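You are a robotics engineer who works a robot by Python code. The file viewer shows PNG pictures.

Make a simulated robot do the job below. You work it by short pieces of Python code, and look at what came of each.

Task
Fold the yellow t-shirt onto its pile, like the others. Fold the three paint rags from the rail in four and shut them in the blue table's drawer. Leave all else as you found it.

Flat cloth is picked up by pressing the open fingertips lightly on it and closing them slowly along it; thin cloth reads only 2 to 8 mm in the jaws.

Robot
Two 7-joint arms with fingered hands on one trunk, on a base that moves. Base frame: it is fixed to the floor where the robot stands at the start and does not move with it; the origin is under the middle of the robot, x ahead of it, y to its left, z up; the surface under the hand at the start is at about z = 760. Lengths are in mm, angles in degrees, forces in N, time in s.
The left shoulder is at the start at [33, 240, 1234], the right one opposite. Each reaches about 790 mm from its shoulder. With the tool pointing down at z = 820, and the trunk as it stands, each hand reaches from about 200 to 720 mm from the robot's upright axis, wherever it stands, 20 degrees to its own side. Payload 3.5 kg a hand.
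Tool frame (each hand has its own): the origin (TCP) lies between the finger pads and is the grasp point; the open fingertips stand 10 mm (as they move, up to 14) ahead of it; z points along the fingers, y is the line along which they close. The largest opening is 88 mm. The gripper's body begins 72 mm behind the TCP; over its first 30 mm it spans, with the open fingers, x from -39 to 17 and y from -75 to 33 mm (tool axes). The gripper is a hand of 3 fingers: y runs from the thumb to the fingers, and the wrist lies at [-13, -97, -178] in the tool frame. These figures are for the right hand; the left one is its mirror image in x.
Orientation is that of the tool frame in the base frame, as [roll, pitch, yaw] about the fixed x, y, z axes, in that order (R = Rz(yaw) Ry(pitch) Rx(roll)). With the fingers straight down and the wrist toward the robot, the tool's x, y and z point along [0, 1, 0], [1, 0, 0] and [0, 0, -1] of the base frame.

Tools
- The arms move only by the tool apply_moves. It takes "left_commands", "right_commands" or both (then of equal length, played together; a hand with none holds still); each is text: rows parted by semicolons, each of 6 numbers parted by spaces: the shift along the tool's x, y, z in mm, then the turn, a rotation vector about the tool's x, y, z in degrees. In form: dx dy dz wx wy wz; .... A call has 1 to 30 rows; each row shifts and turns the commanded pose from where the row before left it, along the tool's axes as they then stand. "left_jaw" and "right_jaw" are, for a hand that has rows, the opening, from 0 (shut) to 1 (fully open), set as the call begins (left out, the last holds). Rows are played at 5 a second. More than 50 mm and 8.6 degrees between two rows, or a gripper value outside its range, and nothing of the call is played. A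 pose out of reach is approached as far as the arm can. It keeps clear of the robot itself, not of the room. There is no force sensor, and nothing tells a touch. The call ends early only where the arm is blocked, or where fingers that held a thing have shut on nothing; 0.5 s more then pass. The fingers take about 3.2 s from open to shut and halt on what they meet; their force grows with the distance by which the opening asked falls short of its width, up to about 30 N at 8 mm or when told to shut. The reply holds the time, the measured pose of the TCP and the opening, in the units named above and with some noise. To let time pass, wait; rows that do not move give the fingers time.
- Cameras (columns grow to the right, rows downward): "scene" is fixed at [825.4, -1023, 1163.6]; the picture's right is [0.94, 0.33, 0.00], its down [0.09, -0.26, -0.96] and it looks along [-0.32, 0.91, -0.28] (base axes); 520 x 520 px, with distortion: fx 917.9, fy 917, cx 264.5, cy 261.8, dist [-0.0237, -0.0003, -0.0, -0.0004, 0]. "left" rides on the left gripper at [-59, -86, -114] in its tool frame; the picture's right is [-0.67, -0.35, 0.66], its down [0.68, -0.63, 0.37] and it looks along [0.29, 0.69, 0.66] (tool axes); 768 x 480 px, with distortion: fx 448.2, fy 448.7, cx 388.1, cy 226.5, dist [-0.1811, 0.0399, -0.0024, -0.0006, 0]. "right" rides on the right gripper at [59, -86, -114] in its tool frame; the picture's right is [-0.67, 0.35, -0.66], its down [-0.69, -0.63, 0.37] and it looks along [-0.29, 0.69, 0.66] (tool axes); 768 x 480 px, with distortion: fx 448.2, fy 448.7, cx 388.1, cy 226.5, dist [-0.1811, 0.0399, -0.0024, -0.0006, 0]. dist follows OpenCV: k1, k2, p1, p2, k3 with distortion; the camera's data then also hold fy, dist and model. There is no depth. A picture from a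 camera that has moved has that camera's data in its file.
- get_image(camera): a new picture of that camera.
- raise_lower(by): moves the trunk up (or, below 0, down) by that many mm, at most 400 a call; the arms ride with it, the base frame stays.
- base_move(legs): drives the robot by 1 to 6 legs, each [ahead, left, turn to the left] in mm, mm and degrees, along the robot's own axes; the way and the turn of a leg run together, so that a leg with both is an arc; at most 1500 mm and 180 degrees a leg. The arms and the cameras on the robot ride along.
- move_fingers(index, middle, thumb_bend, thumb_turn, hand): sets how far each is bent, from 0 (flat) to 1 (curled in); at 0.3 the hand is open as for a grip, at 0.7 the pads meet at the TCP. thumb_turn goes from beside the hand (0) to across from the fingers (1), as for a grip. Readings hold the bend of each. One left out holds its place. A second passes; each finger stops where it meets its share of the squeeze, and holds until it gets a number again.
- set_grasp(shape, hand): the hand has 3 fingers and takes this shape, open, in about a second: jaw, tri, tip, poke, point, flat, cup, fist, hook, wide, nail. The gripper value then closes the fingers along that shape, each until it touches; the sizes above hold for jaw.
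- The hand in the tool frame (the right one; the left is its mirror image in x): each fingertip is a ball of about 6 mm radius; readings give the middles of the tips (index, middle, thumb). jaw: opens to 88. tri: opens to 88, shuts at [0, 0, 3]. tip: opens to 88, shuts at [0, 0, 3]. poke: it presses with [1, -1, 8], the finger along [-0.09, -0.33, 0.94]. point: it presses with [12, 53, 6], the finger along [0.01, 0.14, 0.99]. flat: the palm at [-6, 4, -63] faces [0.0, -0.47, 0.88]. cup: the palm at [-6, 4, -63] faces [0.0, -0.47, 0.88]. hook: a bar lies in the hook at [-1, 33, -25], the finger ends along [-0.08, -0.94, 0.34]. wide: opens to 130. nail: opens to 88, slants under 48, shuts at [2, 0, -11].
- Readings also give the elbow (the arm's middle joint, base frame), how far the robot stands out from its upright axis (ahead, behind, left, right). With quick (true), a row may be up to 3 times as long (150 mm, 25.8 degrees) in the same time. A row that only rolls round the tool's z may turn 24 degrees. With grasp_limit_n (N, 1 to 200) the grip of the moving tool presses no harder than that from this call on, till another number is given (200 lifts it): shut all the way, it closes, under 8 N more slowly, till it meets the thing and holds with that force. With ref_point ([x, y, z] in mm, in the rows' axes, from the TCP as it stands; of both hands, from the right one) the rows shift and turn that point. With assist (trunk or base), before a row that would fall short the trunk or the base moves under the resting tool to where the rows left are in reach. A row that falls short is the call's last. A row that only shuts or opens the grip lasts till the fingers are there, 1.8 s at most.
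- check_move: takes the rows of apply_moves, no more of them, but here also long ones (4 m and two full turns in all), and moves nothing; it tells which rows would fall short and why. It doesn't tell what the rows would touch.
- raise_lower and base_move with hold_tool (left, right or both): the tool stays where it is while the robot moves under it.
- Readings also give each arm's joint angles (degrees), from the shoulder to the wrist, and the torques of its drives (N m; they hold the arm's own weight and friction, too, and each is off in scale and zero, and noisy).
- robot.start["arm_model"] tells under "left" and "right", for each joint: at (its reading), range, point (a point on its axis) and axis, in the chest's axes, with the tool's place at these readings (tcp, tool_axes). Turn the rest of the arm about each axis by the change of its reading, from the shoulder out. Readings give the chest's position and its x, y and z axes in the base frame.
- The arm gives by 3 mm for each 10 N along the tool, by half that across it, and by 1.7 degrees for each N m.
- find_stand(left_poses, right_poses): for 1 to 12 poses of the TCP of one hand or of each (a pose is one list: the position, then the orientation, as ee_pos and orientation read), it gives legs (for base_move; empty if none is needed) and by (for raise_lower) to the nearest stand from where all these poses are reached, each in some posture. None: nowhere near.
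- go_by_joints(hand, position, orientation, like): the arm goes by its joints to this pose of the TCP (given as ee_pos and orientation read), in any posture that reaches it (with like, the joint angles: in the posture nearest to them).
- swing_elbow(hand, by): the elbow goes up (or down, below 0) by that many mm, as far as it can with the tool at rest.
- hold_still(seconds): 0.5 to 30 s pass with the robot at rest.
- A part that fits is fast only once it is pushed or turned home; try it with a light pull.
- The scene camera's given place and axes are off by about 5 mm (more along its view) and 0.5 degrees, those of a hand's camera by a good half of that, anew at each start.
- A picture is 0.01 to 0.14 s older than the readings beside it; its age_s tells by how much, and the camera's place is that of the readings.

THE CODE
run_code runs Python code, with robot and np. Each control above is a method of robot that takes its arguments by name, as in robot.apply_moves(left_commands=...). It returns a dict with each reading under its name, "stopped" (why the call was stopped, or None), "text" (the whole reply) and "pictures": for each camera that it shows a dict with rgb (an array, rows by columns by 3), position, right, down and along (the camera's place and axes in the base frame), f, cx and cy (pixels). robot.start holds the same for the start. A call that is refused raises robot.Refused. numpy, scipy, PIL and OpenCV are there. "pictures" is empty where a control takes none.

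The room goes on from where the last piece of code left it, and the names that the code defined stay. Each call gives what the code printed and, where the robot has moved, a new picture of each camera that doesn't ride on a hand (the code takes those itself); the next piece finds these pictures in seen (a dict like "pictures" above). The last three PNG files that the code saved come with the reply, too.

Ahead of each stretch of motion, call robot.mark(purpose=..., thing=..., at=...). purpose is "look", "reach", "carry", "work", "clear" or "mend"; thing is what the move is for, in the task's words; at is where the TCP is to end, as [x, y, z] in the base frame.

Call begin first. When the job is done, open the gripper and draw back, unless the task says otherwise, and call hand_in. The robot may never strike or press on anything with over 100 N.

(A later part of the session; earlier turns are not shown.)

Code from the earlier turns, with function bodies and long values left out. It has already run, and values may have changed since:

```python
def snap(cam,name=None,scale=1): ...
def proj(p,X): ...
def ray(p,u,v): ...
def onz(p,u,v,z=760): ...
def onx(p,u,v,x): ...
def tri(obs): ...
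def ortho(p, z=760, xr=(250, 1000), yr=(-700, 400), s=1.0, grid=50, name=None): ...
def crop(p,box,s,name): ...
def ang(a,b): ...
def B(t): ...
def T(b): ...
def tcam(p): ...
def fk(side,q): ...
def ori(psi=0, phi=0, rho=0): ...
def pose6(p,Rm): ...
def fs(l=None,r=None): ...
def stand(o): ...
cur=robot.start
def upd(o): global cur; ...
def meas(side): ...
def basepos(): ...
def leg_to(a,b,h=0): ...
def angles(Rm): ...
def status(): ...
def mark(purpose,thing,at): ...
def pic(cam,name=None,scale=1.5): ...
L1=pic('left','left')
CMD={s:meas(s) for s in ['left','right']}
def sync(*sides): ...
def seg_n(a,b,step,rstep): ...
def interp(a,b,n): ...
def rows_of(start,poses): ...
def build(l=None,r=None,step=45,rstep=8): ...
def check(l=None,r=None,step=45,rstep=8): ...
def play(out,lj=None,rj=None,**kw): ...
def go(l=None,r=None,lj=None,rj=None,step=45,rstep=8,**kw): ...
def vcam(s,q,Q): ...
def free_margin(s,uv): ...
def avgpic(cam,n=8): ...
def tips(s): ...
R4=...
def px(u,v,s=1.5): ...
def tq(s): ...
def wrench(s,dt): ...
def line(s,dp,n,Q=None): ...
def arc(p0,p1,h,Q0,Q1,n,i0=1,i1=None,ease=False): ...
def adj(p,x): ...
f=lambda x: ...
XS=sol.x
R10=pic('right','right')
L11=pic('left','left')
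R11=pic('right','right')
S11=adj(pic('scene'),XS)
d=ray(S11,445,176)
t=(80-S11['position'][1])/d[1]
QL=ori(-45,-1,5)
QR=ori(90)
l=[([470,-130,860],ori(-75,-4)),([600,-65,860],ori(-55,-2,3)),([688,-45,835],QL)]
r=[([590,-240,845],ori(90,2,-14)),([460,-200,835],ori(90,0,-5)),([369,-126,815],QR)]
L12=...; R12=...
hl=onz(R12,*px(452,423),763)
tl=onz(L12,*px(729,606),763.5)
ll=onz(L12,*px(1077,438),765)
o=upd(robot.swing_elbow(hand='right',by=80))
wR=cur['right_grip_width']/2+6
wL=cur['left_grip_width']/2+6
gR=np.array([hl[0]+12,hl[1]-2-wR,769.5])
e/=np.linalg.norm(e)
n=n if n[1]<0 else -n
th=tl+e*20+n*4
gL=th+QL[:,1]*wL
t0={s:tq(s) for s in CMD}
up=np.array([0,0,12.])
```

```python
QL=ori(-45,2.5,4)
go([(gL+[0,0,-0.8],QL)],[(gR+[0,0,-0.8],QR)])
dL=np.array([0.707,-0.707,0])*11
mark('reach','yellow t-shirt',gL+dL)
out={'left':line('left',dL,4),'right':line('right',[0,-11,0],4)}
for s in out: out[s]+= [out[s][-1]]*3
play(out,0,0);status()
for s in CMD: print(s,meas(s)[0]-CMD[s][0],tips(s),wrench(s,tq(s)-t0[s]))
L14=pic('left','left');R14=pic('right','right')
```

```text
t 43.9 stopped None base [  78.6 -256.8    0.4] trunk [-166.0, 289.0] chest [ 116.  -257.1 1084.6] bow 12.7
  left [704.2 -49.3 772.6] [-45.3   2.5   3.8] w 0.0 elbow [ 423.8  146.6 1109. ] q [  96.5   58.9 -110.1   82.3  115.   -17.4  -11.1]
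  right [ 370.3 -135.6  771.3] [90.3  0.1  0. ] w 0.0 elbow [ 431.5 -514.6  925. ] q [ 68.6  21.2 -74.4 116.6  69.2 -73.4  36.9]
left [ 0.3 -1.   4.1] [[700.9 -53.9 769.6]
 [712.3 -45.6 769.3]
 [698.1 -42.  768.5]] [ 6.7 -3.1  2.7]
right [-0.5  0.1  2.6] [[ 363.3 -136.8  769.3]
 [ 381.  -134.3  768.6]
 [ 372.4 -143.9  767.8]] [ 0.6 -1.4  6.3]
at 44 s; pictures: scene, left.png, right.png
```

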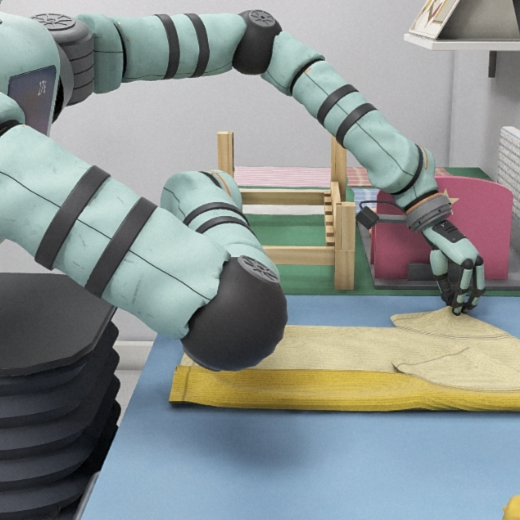

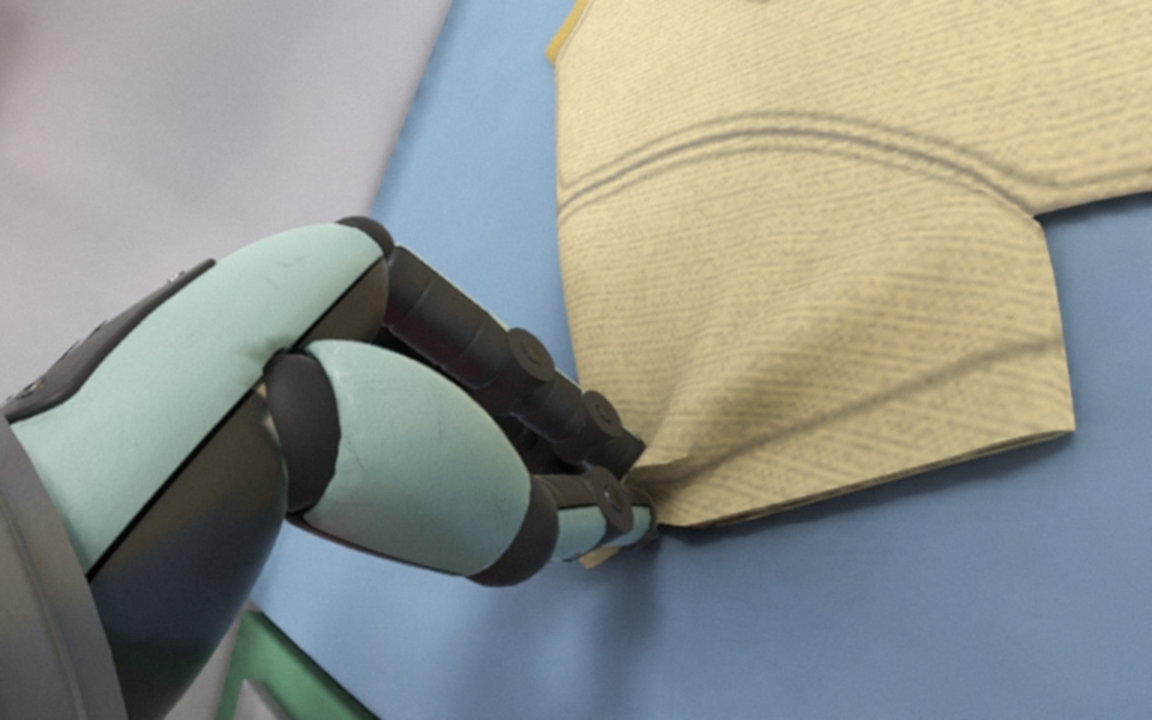

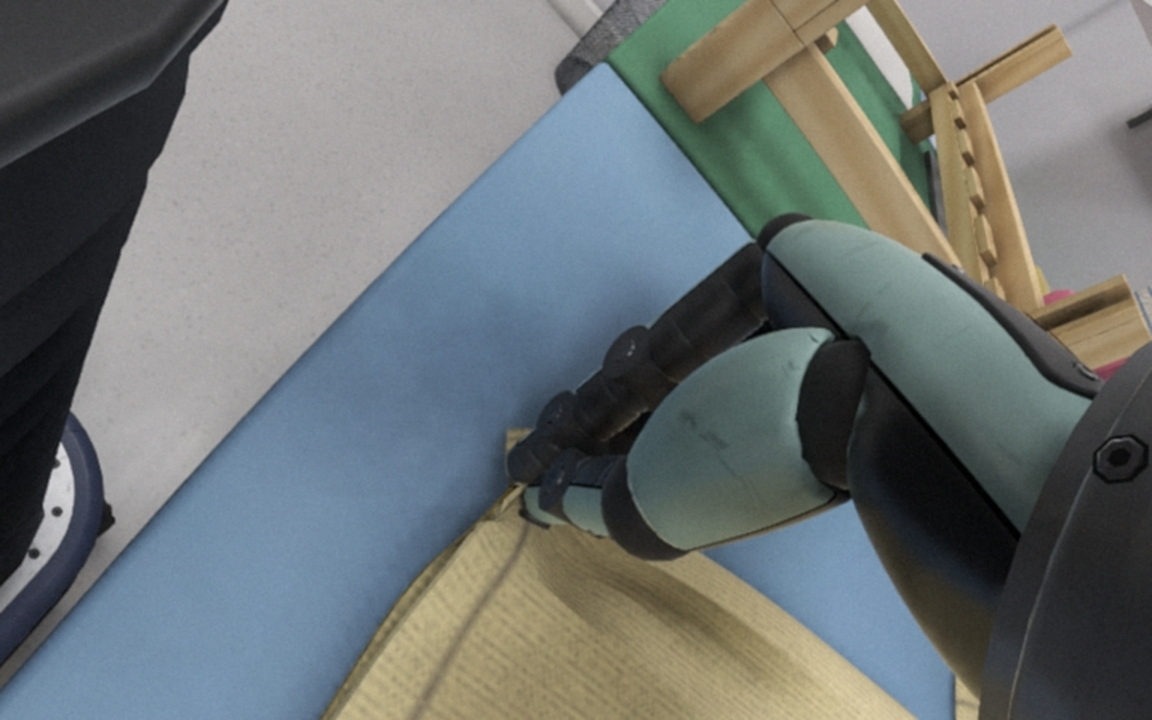

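```python
A=dict(left=([704,-49,772],[702,-295,788],102,QL,ori(-100,-22,20)),right=([370,-136,771],[370,-206,790],38,QR,ori(90,22)))
out={s:arc(*A[s],18) for s in A}
o=robot.check_move(**{s+'_commands':rows_of(CMD[s],out[s]) for s in out});print(o['text'])
if 'every row' in o['text']:
    mark('work','yellow t-shirt',A['left'][1])
    play(out);status()
    L15=pic('left','left');R15=pic('right','right');S15=adj(pic('scene'),XS)
    crop(S15,(140,280,520,480),3,'c1')
```

```text
every row is in reach
left fingertips at the last pose, as now bent (base frame): [[754.0, -73.0, 784.0], [768.0, -75.0, 787.0], [758.0, -63.0, 790.0]]
right fingertips at the last pose, as now bent (base frame): [[411.0, -92.0, 788.0], [423.0, -80.0, 787.0], [419.0, -91.0, 786.0]]
t 48.4 stopped None base [  78.6 -256.8    0.4] trunk [-166.0, 289.0] chest [ 117.8 -258.1 1084.6] bow 12.8
  left [ 702.  -296.8  787.9] [-100.1  -22.2   20.2] w 0.0 elbow [ 473.1  -61.5 1084. ] q [103.1  18.2 -99.9  55.  120.4 -53.1 -42.2]
  right [ 371.  -207.4  790.5] [89.8 22.1  0.1] w 0.0 elbow [ 359.2 -649.2  901. ] q [ 49.3  43.4 -66.1 131.6  61.1 -45.1  12.4]
at 48 s; pictures: scene, left.png, right.png, c1.png
```

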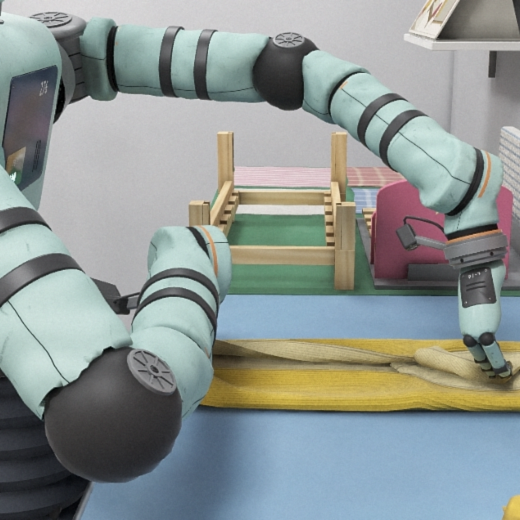

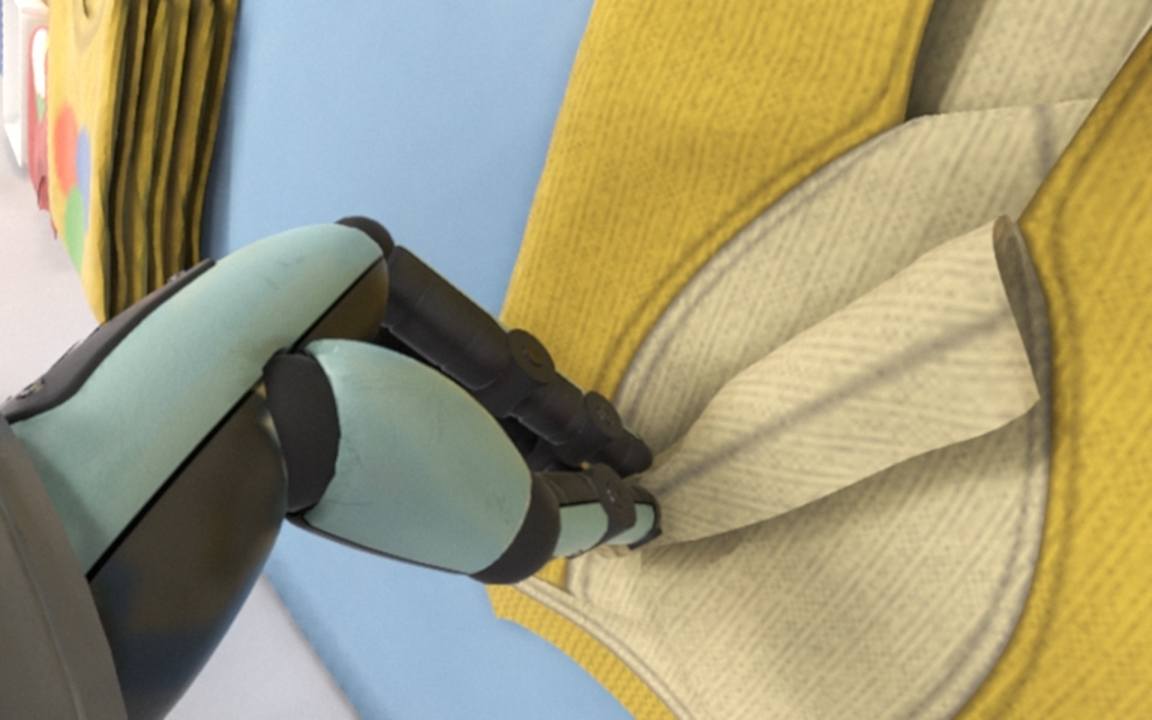

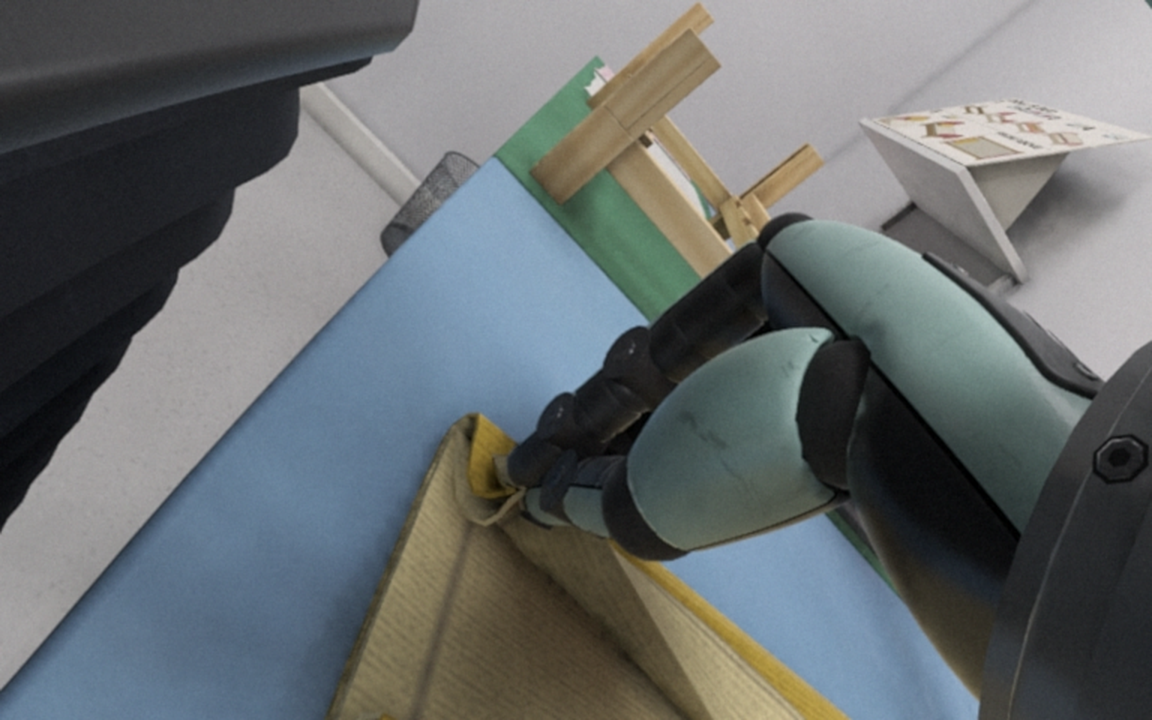

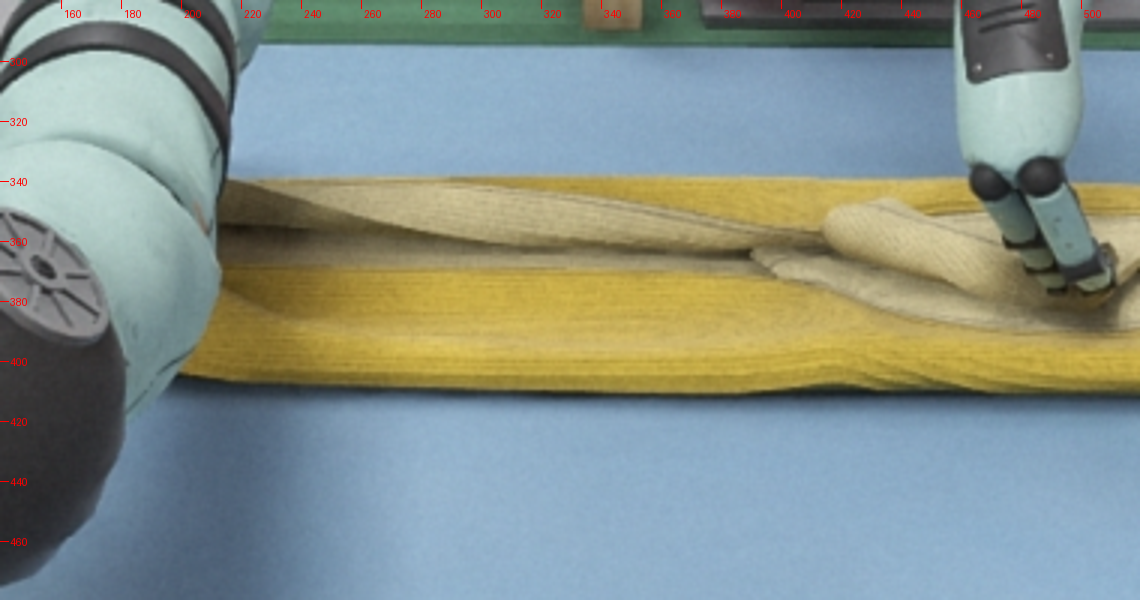

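```python
mark('clear','yellow t-shirt',[695,-345,792])
o1={'left':line('left',[-4,-26,3],6,ori(-95,-2,20)),'right':line('right',[0,-27,2],6,ori(90,6))}
a=o1['left'][-1];b=o1['right'][-1]
o1['left']+=interp(a,(np.array([692,-350,790.]),ori(-92,8,20)),3)
o1['right']+=interp(b,(np.array([372,-258,788.]),ori(90,-4)),3)
o=robot.check_move(**{s+'_commands':rows_of(CMD[s],o1[s]) for s in o1});print(o['text'])
if 'every row' in o['text']:
    play(o1,0.45,0.45);status()
    L16=pic('left','left');R16=pic('right','right');S16=adj(pic('scene'),XS)
    crop(S16,(140,280,520,480),3,'c1')
```

```text
every row is in reach
left fingertips at the last pose, as now bent (base frame): [[760.0, -132.0, 786.0], [774.0, -127.0, 791.0], [762.0, -119.0, 786.0]]
right fingertips at the last pose, as now bent (base frame): [[429.0, -141.0, 787.0], [441.0, -130.0, 784.0], [437.0, -141.0, 786.0]]
t 51.4 stopped None base [  78.6 -256.8    0.4] trunk [-166.0, 289.0] chest [ 117.6 -257.9 1084.9] bow 12.8
  left [ 691.2 -350.6  790.7] [-92.1   7.7  19.8] w 40.3 elbow [ 471.3  -16.9 1040. ] q [ 92.1  23.8 -87.7  62.1 121.  -30.6 -49.7]
  right [ 372.5 -258.1  788. ] [89.9 -3.7  0.1] w 39.6 elbow [ 417.3 -627.5  964. ] q [ 66.7  44.  -72.6 135.   75.7 -73.3  34.5]
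at 52 s; pictures: scene, left.png, right.png, c1.png
```

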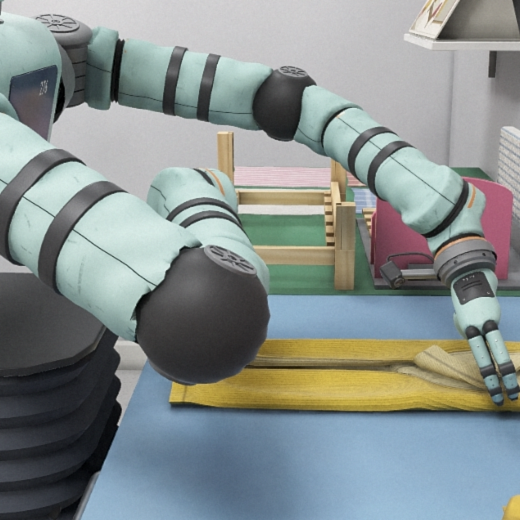

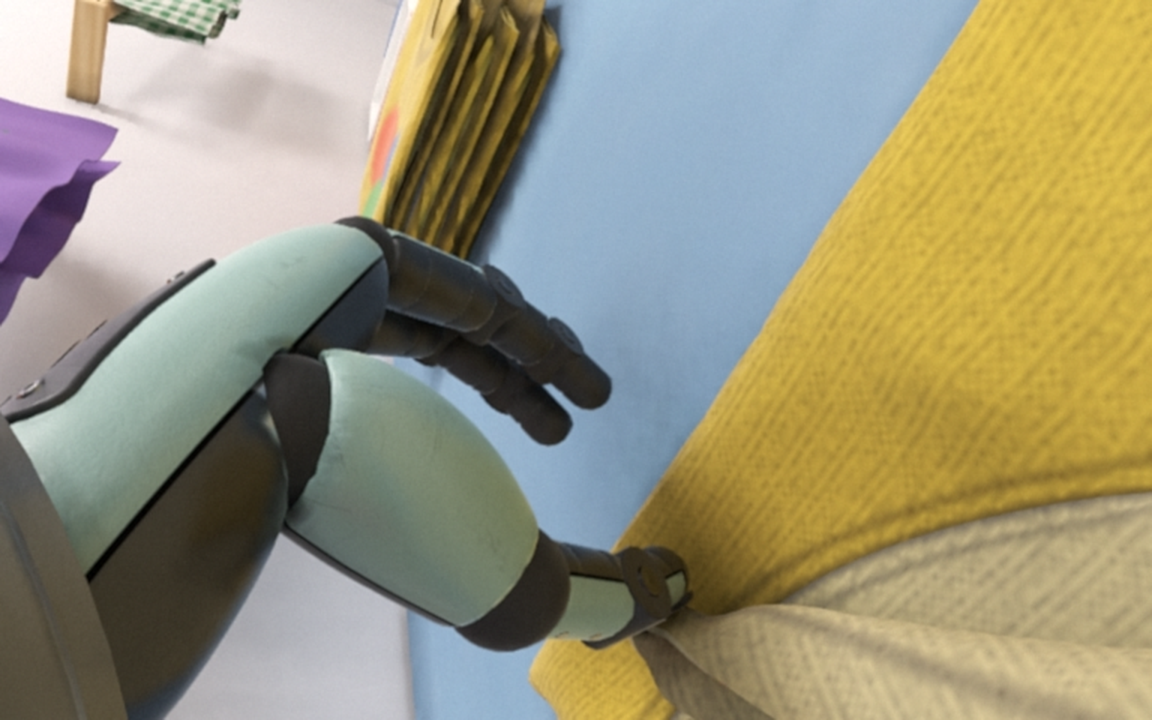

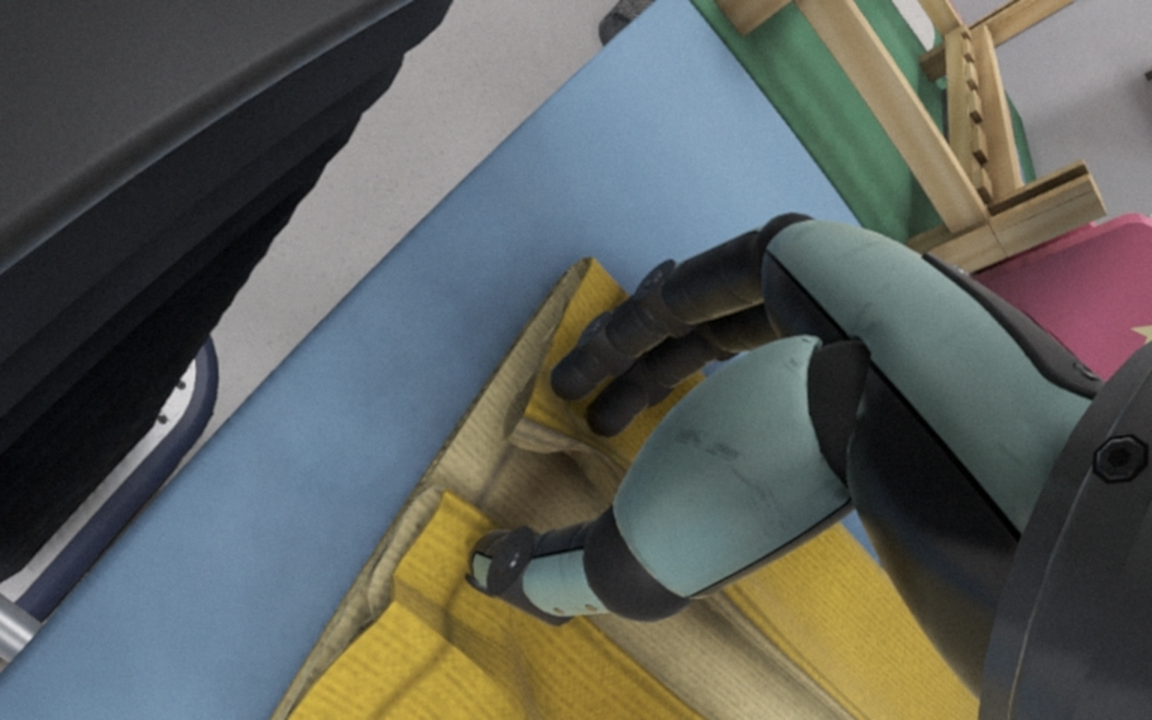

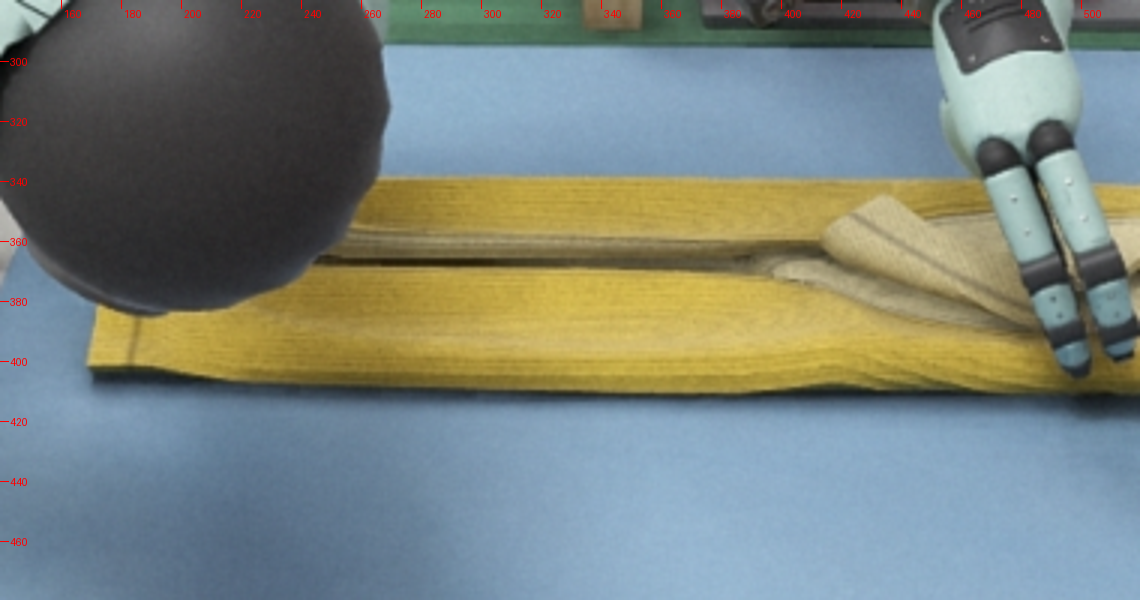

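```python
mark('clear','yellow t-shirt',[660,-300,835])
l=[([688,-355,815],ori(-92,8,20)),([660,-300,835],ori(-92,8,15))]
r=[([375,-268,820],ori(88,-4)),([470,-400,870],ori(45,0))]
o=check(l,r)
if 'every row' in o['text']:
    go(l,r);status()
    L17=pic('left','left');R17=pic('right','right');S17=adj(pic('scene'),XS)
    crop(S17,(140,280,520,480),3,'c1')
```

```text
7 rows: every row is in reach
left fingertips at the last pose, as now bent (base frame): [[722.0, -118.0, 834.0], [735.0, -113.0, 838.0], [712.0, -66.0, 830.0]]
right fingertips at the last pose, as now bent (base frame): [[576.0, -217.0, 866.0], [589.0, -223.0, 866.0], [556.0, -266.0, 866.0]]
t 53.6 stopped None base [  78.6 -256.8    0.4] trunk [-166.0, 289.0] chest [ 117.8 -258.2 1083.5] bow 12.9
  left [ 659.2 -300.4  835.9] [-92.    8.   15.2] w 40.3 elbow [ 468.8   45.7 1086. ] q [ 97.3  38.  -90.8  80.2 125.  -31.8 -43.3]
  right [ 471.1 -400.2  869.4] [45.2  0.3  0.3] w 39.6 elbow [ 327.4 -754.5 1056. ] q [ 59.3  78.1 -50.5 144.   78.  -69.5  60. ]
at 54 s; pictures: scene, left.png, right.png, c1.png
```

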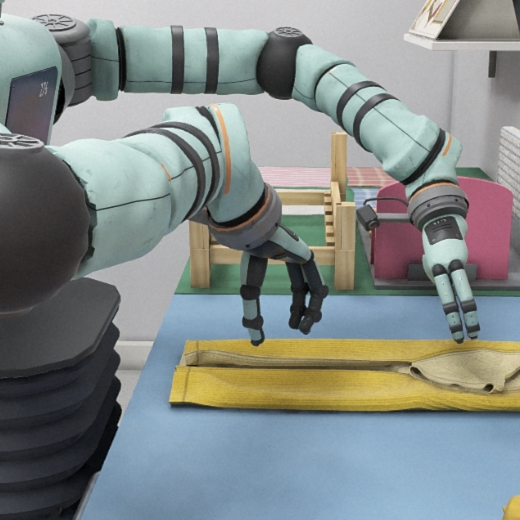

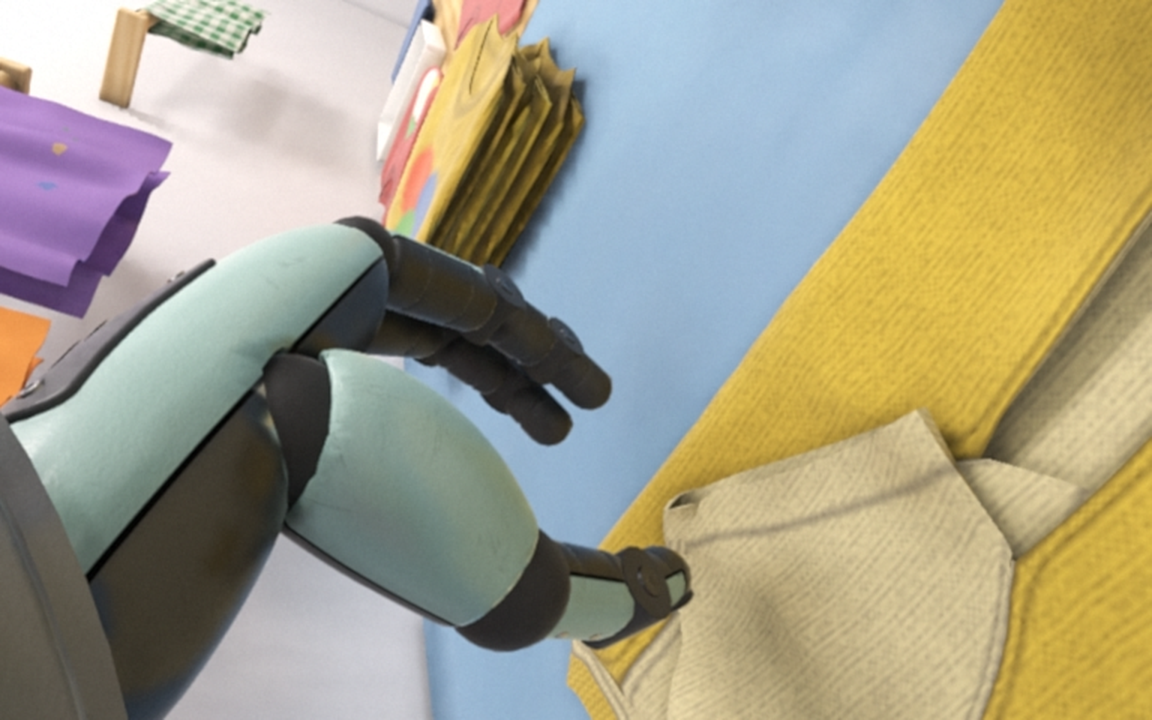

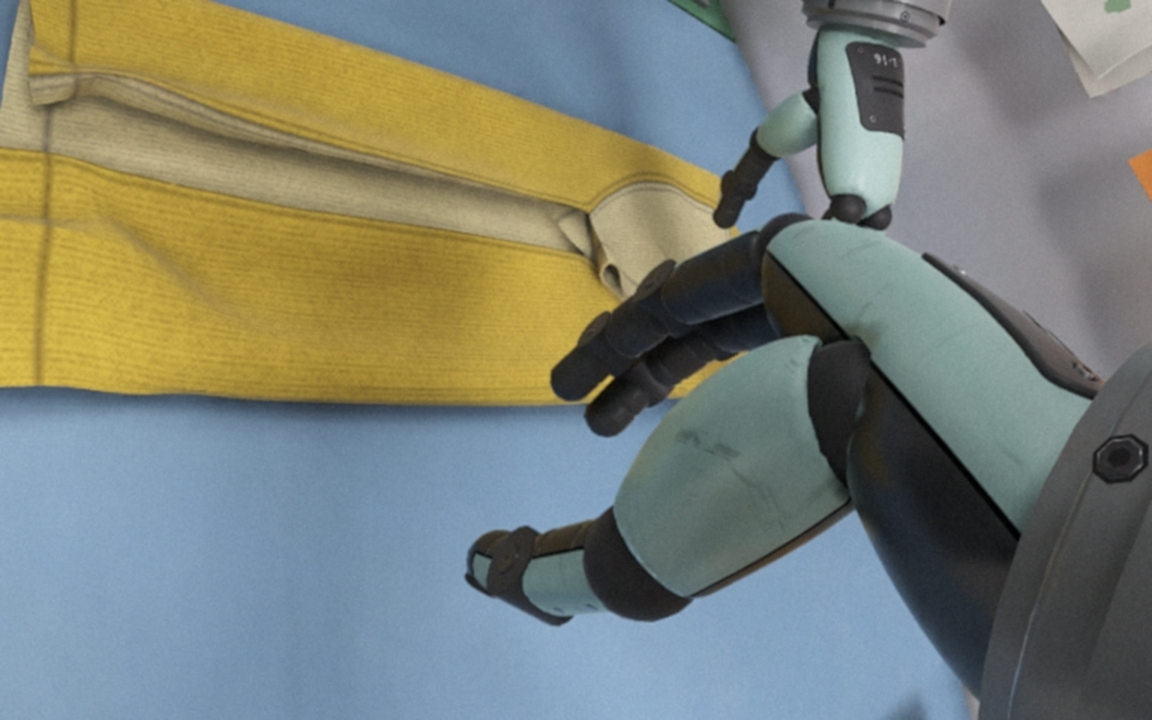

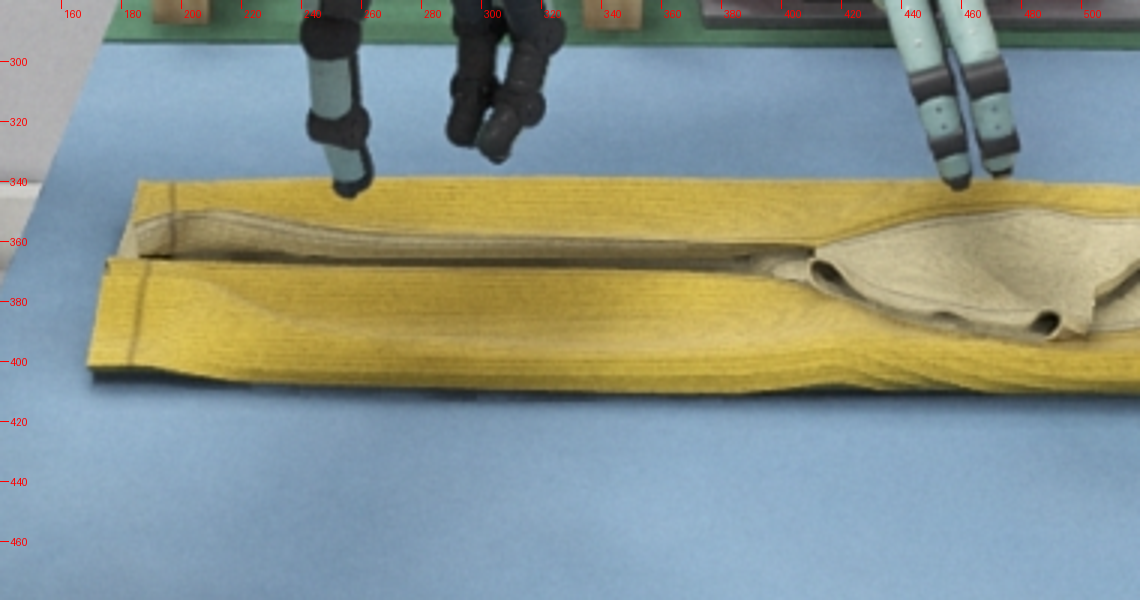

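```python
ortho(R17,z=770,xr=(330,830),yr=(-400,-130),s=2,grid=50,name='c1')
ortho(L17,z=770,xr=(330,830),yr=(-400,-130),s=2,grid=50,name='c2')
print('neck R',onz(L17,*px(568,683),766),onz(L17,*px(573,641),770))
for u,v in [(1000,2),(830,230),(610,532)]: print(onz(L17,*px(u,v),768))
for u,v in [(210,1),(500,85),(700,165),(40,387),(300,398),(540,405)]: print(onz(R17,*px(u,v),768))
```

```text
neck R [ 797.2 -323.8  766. ] [ 780.3 -333.2  770. ]
[ 517.9 -351.3  768. ]
[ 598.3 -357.3  768. ]
[ 739.6 -357.2  768. ]
[ 426.8 -177.3  768. ]
[ 582.7 -170.8  768. ]
[ 765.3 -175.7  768. ]
[ 375.4 -347.8  768. ]
[ 455.  -350.8  768. ]
[ 561.7 -355.1  768. ]
at 54 s; pictures: c1.png, c2.png
```

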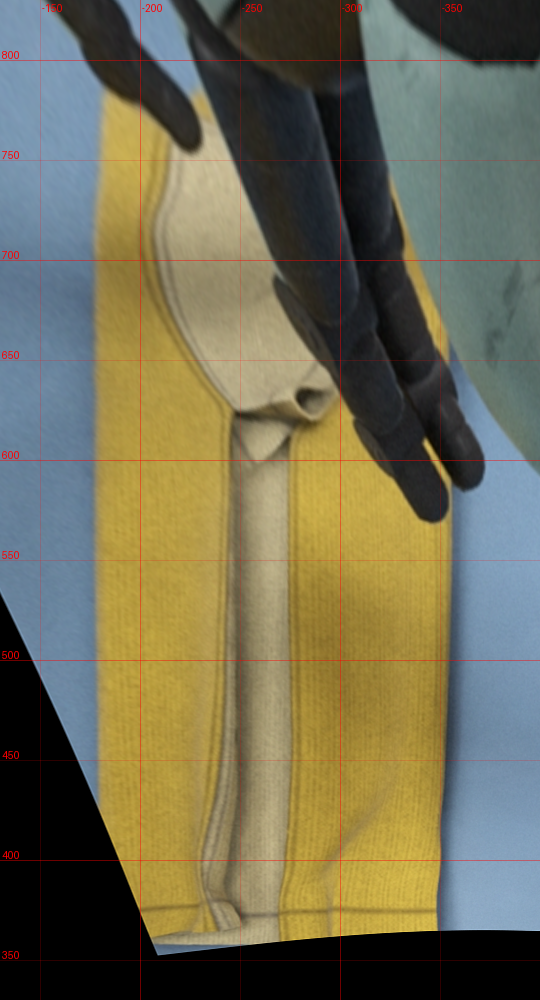

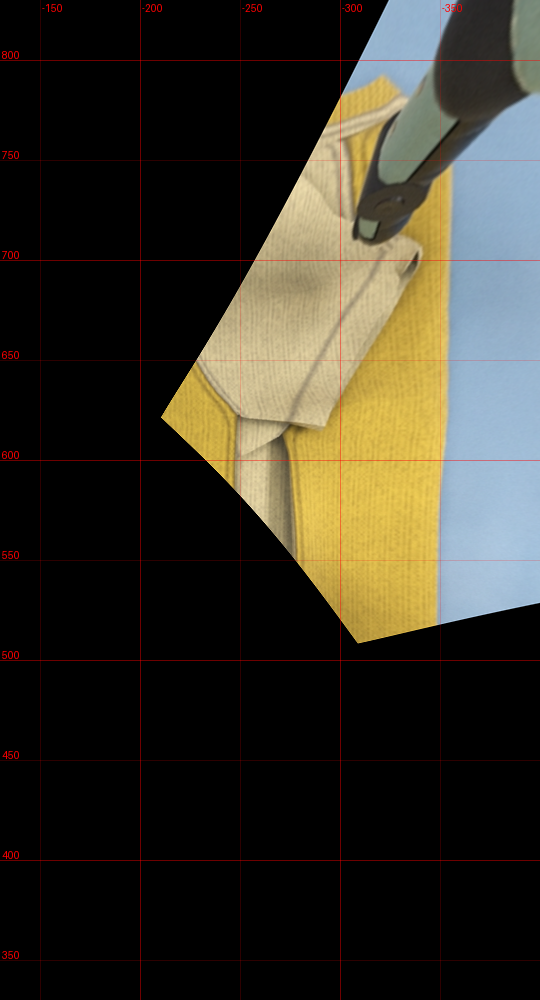

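```python
def chk(out):
    n=len(next(iter(out.values())))
    if n>30:
        idx=sorted(set(np.linspace(0,n-1,30).round().astype(int)));out={s:[out[s][i] for i in idx] for s in out}
    o=robot.check_move(**{s+'_commands':rows_of(CMD[s],out[s]) for s in out})
    t=[x for x in o['text'].split('\n') if 'fingertips' not in x];print(n,' | '.join(t));return 'every row' in o['text']
for pe,fe in [(25,20),(35,10),(45,0),(45,15),(60,10)]:
    out=build([([730,-215,850],ori(-45)),([778,-200,772],ori(-25,-5))],[([700,-360,860],ori(30)),([778,-333,772],ori(25,-5))],step=100,rstep=20)
    out['left']+=arc([765,-200,772],[397,-200,800],165,ori(-25,-5),ori(-pe,fe),10)
    out['right']+=arc([765,-333,772],[397,-333,800],165,ori(25,-5),ori(pe,fe),10)
    print(pe,fe);chk(out)
```

```text
25 20
15 left hand would fall short: row 12, 13, 14, 15 (row 12: joint 4 at its end (1 is at the shoulder); short by 23.0 mm and 1.0 degrees; the last pose is in reach with the trunk moved by 50.0 mm; with assist the robot looks for a place from which the rows are in reach) | right hand would fall short: row 12, 13, 14, 15 (row 12: joint 4 at its end (1 is at the shoulder); short by 35.0 mm and 1.0 degrees; the last pose is in reach with the trunk moved by 50.0 mm; with assist the robot looks for a place from which the rows are in reach)
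35 10
15 left hand would fall short: row 13, 14, 15 (row 13: joint 4 at its end (1 is at the shoulder); short by 51.0 mm and 2.0 degrees; the last pose is in reach with the trunk moved by 50.0 mm; with assist the robot looks for a place from which the rows are in reach) | right hand would fall short: row 12, 13, 14, 15 (row 12: joint 4 at its end (1 is at the shoulder); short by 8.0 mm and 0.0 degrees; the last pose is in reach with the trunk moved by 50.0 mm; with assist the robot looks for a place from which the rows are in reach)
45 0
15 left hand would fall short: row 13, 14, 15 (row 13: joint 4 at its end (1 is at the shoulder); short by 15.0 mm and 1.0 degrees; the last pose is in reach with the trunk moved by 50.0 mm; with assist the robot looks for a place from which the rows are in reach) | right hand would fall short: row 13, 14, 15 (row 13: joint 4 at its end (1 is at the shoulder); short by 32.0 mm and 1.0 degrees; the last pose is in reach with the trunk moved by 50.0 mm; with assist the robot looks for a place from which the rows are in reach)
45 15
15 left hand would fall short: row 12, 13, 14, 15 (row 12: joint 4 at its end (1 is at the shoulder); short by 7.0 mm and 0.0 degrees; the last pose is in reach with the trunk moved by 50.0 mm; with assist the robot looks for a place from which the rows are in reach) | right hand would fall short: row 12, 13, 14, 15 (row 12: joint 4 at its end (1 is at the shoulder); short by 15.0 mm and 1.0 degrees; the last pose is in reach with the trunk moved by 50.0 mm; with assist the robot looks for a place from which the rows are in reach)
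60 10
15 left hand would fall short: row 13, 14, 15 (row 13: joint 4, 6 at its end (1 is at the shoulder); short by 18.0 mm and 1.0 degrees; the last pose is in reach with the trunk moved by 50.0 mm; with assist the robot looks for a place from which the rows are in reach) | right hand would fall short: row 13, 14, 15 (row 13: joint 4 at its end (1 is at the shoulder); short by 41.0 mm and 3.0 degrees; the last pose is in reach with the trunk moved by 50.0 mm; with assist the robot looks for a place from which the rows are in reach)
at 54 s; pictures: scene
```

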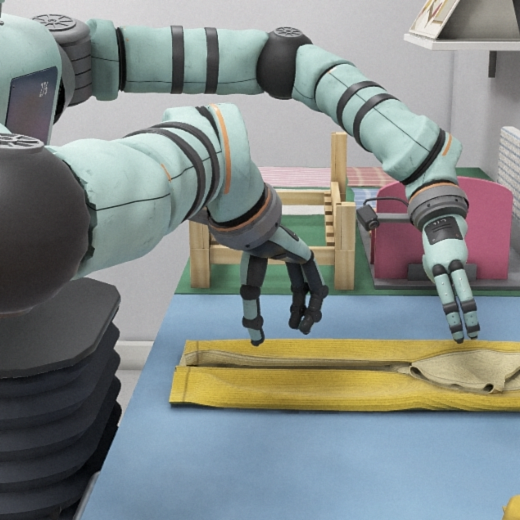

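```python
QL=ori(-25,-4);QR=ori(25,-4)
l=[([730,-215,850],ori(-50,2,5)),([772,-200,815],QL)]
r=[([660,-370,870],ori(33)),([772,-335,815],QR)]
out=build(l,r)
if chk(out):
    mark('reach','yellow t-shirt',[775,-335,772])
    play(out);status()
    L18=pic('left','left');R18=pic('right','right')
```

```text
10 every row is in reach
t 56.1 stopped None base [  78.6 -256.8    0.4] trunk [-166.0, 289.0] chest [ 118.4 -258.  1084.3] bow 12.9
  left [ 771.2 -200.9  816.3] [-25.   -4.   -0.2] w 40.3 elbow [ 473.4  -27.  1136. ] q [ 112.4   26.4 -125.9   55.7  130.5  -30.3   25.6]
  right [ 772.3 -333.9  814.2] [25.3 -4.2  0.4] w 39.6 elbow [ 464.8 -549.  1011. ] q [ 81.3  32.1 -57.6  59.4  80.5 -68.6  37.6]
at 56 s; pictures: scene, left.png, right.png
```

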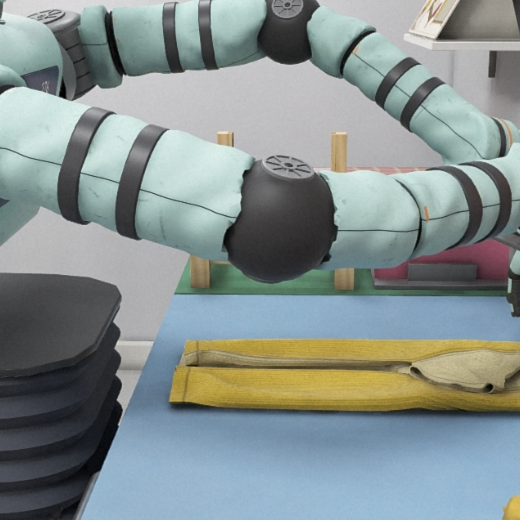

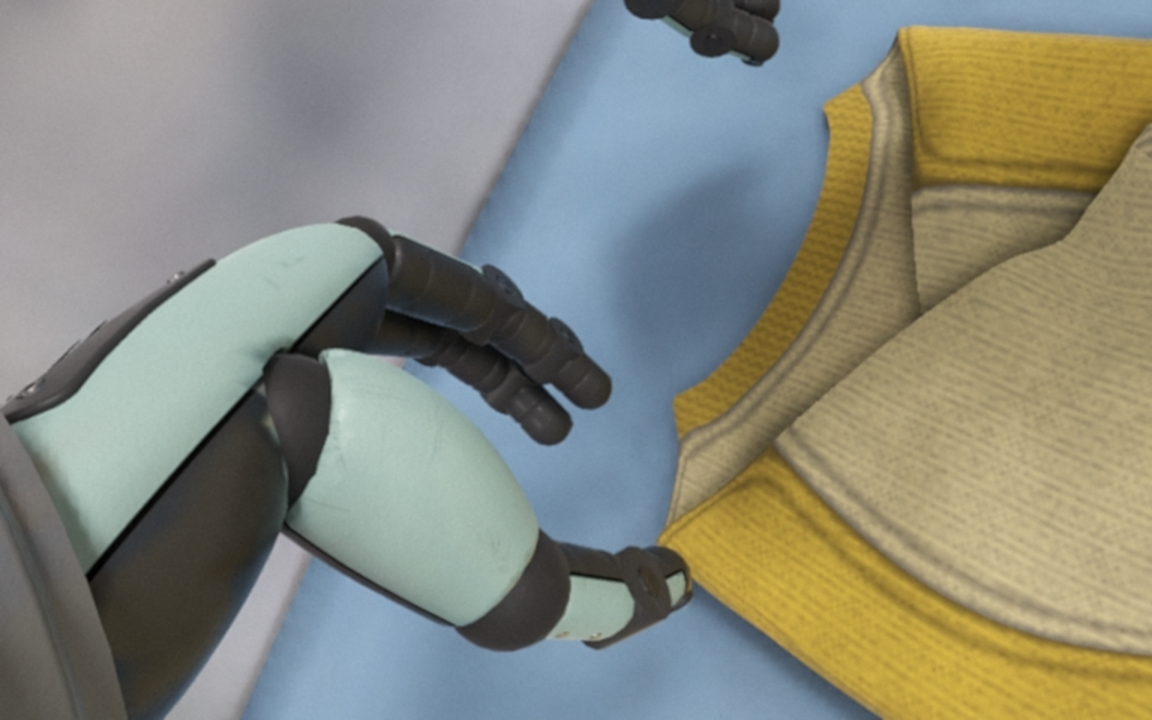

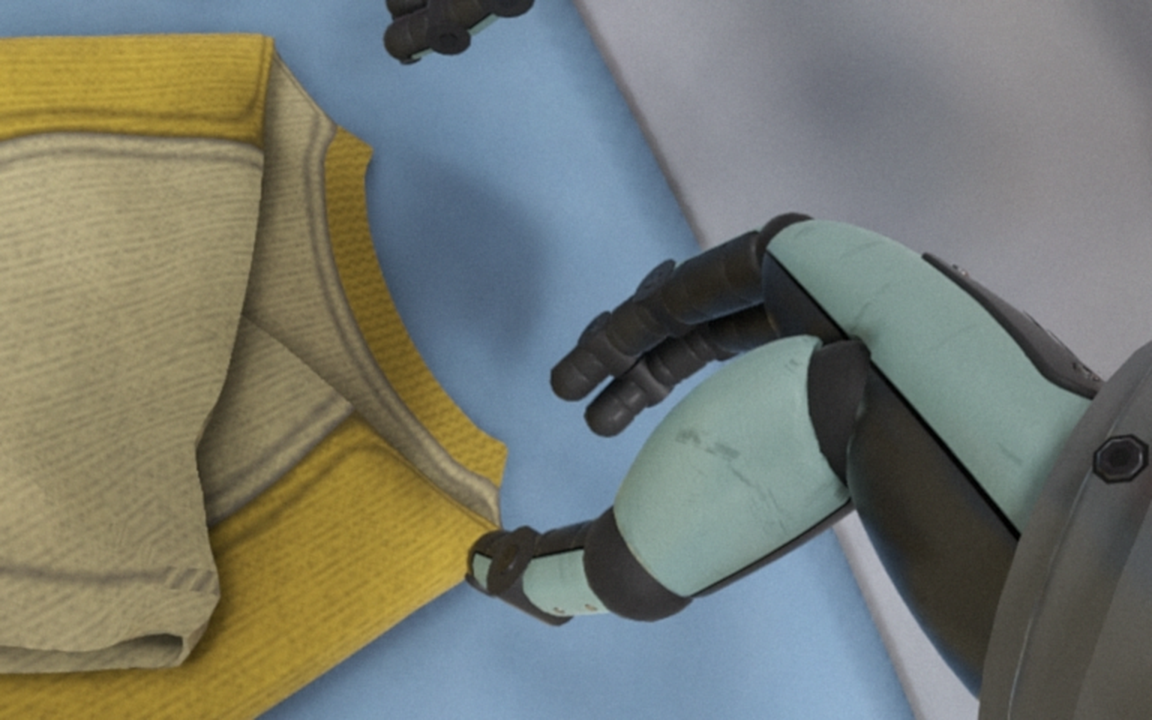

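```python
for n,a,b in [('neckL',(673,398),(373,150)),('neckR',(823,107),(507,448)),('cornerL',(660,538),(273,38)),('cornerR',(900,28),(498,528)),('seamL',(778,438),(263,151)),('seamR',(912,192),(353,410)),('cross',(920,313),(243,315))]:
    print(n,tri([(L18,*px(*a)),(R18,*px(*b))]))
ortho(L18,z=768,xr=(680,830),yr=(-380,-160),s=4,grid=10,name='c1')
ortho(R18,z=768,xr=(680,830),yr=(-380,-160),s=4,grid=10,name='c2')
```

```text
neckL (array([ 807.4, -220.5,  754.7]), [0.706890897632784, 0.7068908976330344])
neckR (array([ 800.7, -330. ,  758.8]), [1.4087546612171709, 1.4087546612172144])
cornerL (array([ 781.7, -181.7,  765.5]), [1.1697381664049586, 1.16973816640494])
cornerR (array([ 771.4, -345.4,  781. ]), [1.1853204101289112, 1.1853204101287182])
seamL (array([ 761. , -223.3,  769.2]), [1.82681400942615, 1.826814009426099])
seamR (array([ 755. , -300.5,  768.1]), [1.4160885487507466, 1.4160885487507828])
cross (array([ 738.4, -267.5,  769.2]), [0.8760107113035865, 0.8760107113036877])
at 56 s; pictures: c1.png, c2.png
```

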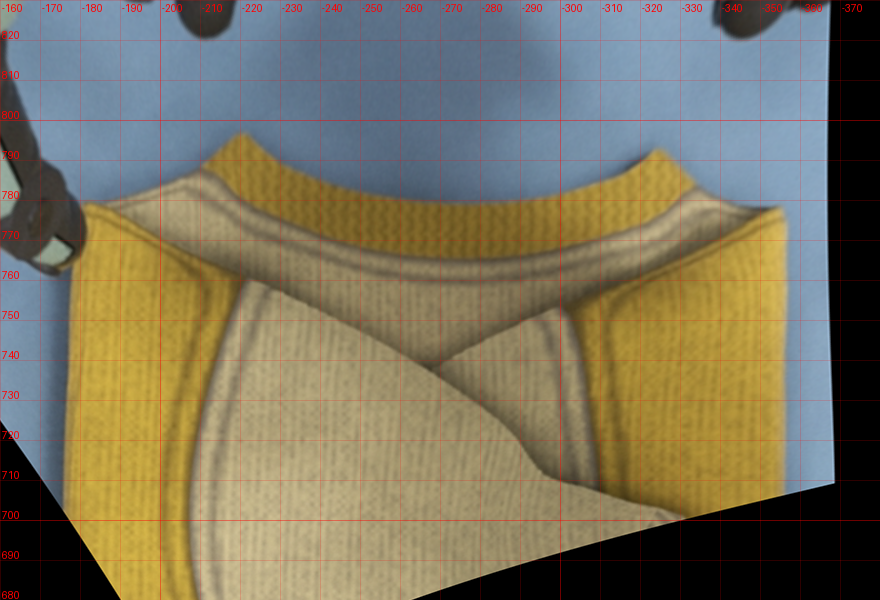

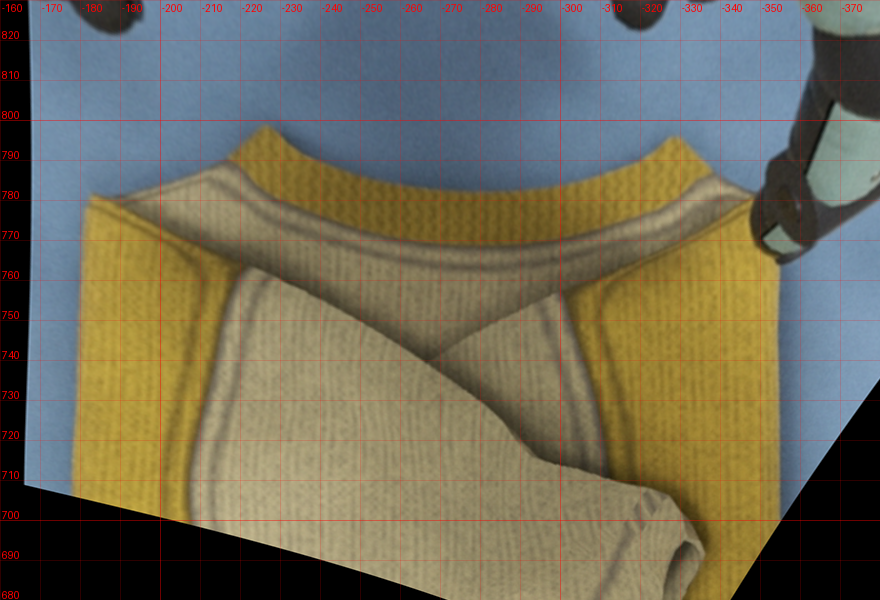

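```python
QL=ori(-18,-3);QR=ori(18,-3)
gL=np.array([762,-202,770.]);gR=np.array([760,-335,770.])
out=build([(gL+[2,0,16],QL),(gL,QL)],[(gR+[2,0,16],QR),(gR,QR)],step=[20,6])
if chk(out):
    t0={s:tq(s) for s in CMD}
    mark('reach','yellow t-shirt',gR)
    play(out);status()
    for s in CMD: print(s,meas(s)[0]-CMD[s][0],tips(s),wrench(s,tq(s)-t0[s]))
    L19=pic('left','left');R19=pic('right','right')
```

```text
5 every row is in reach
t 57.7 stopped None base [  78.6 -256.8    0.4] trunk [-166.0, 289.0] chest [ 116.2 -257.7 1085.6] bow 12.7
  left [ 761.5 -202.7  773.4] [-18.1  -2.8   0.2] w 40.3 elbow [ 475.1  -31.7 1113. ] q [ 108.4   24.2 -125.8   57.4  108.3  -27.5   50.8]
  right [ 760.4 -333.2  772.1] [18.1 -2.7  0.3] w 40.3 elbow [ 456.  -553.6  989. ] q [ 76.9  31.5 -60.6  62.7  69.9 -64.7  50.3]
left [-0.5 -0.7  3.4] [[ 784.7 -215.9  769.1]
 [ 788.9 -202.6  768.9]
 [ 736.9 -194.5  772.8]] [ 6.8 -1.7  1. ]
right [0.4 1.8 2.1] [[ 783.2 -320.8  767.8]
 [ 786.8 -334.5  768.5]
 [ 734.7 -341.8  770.2]] [ 1.2 -0.9  8.5]
at 58 s; pictures: scene, left.png, right.png
```

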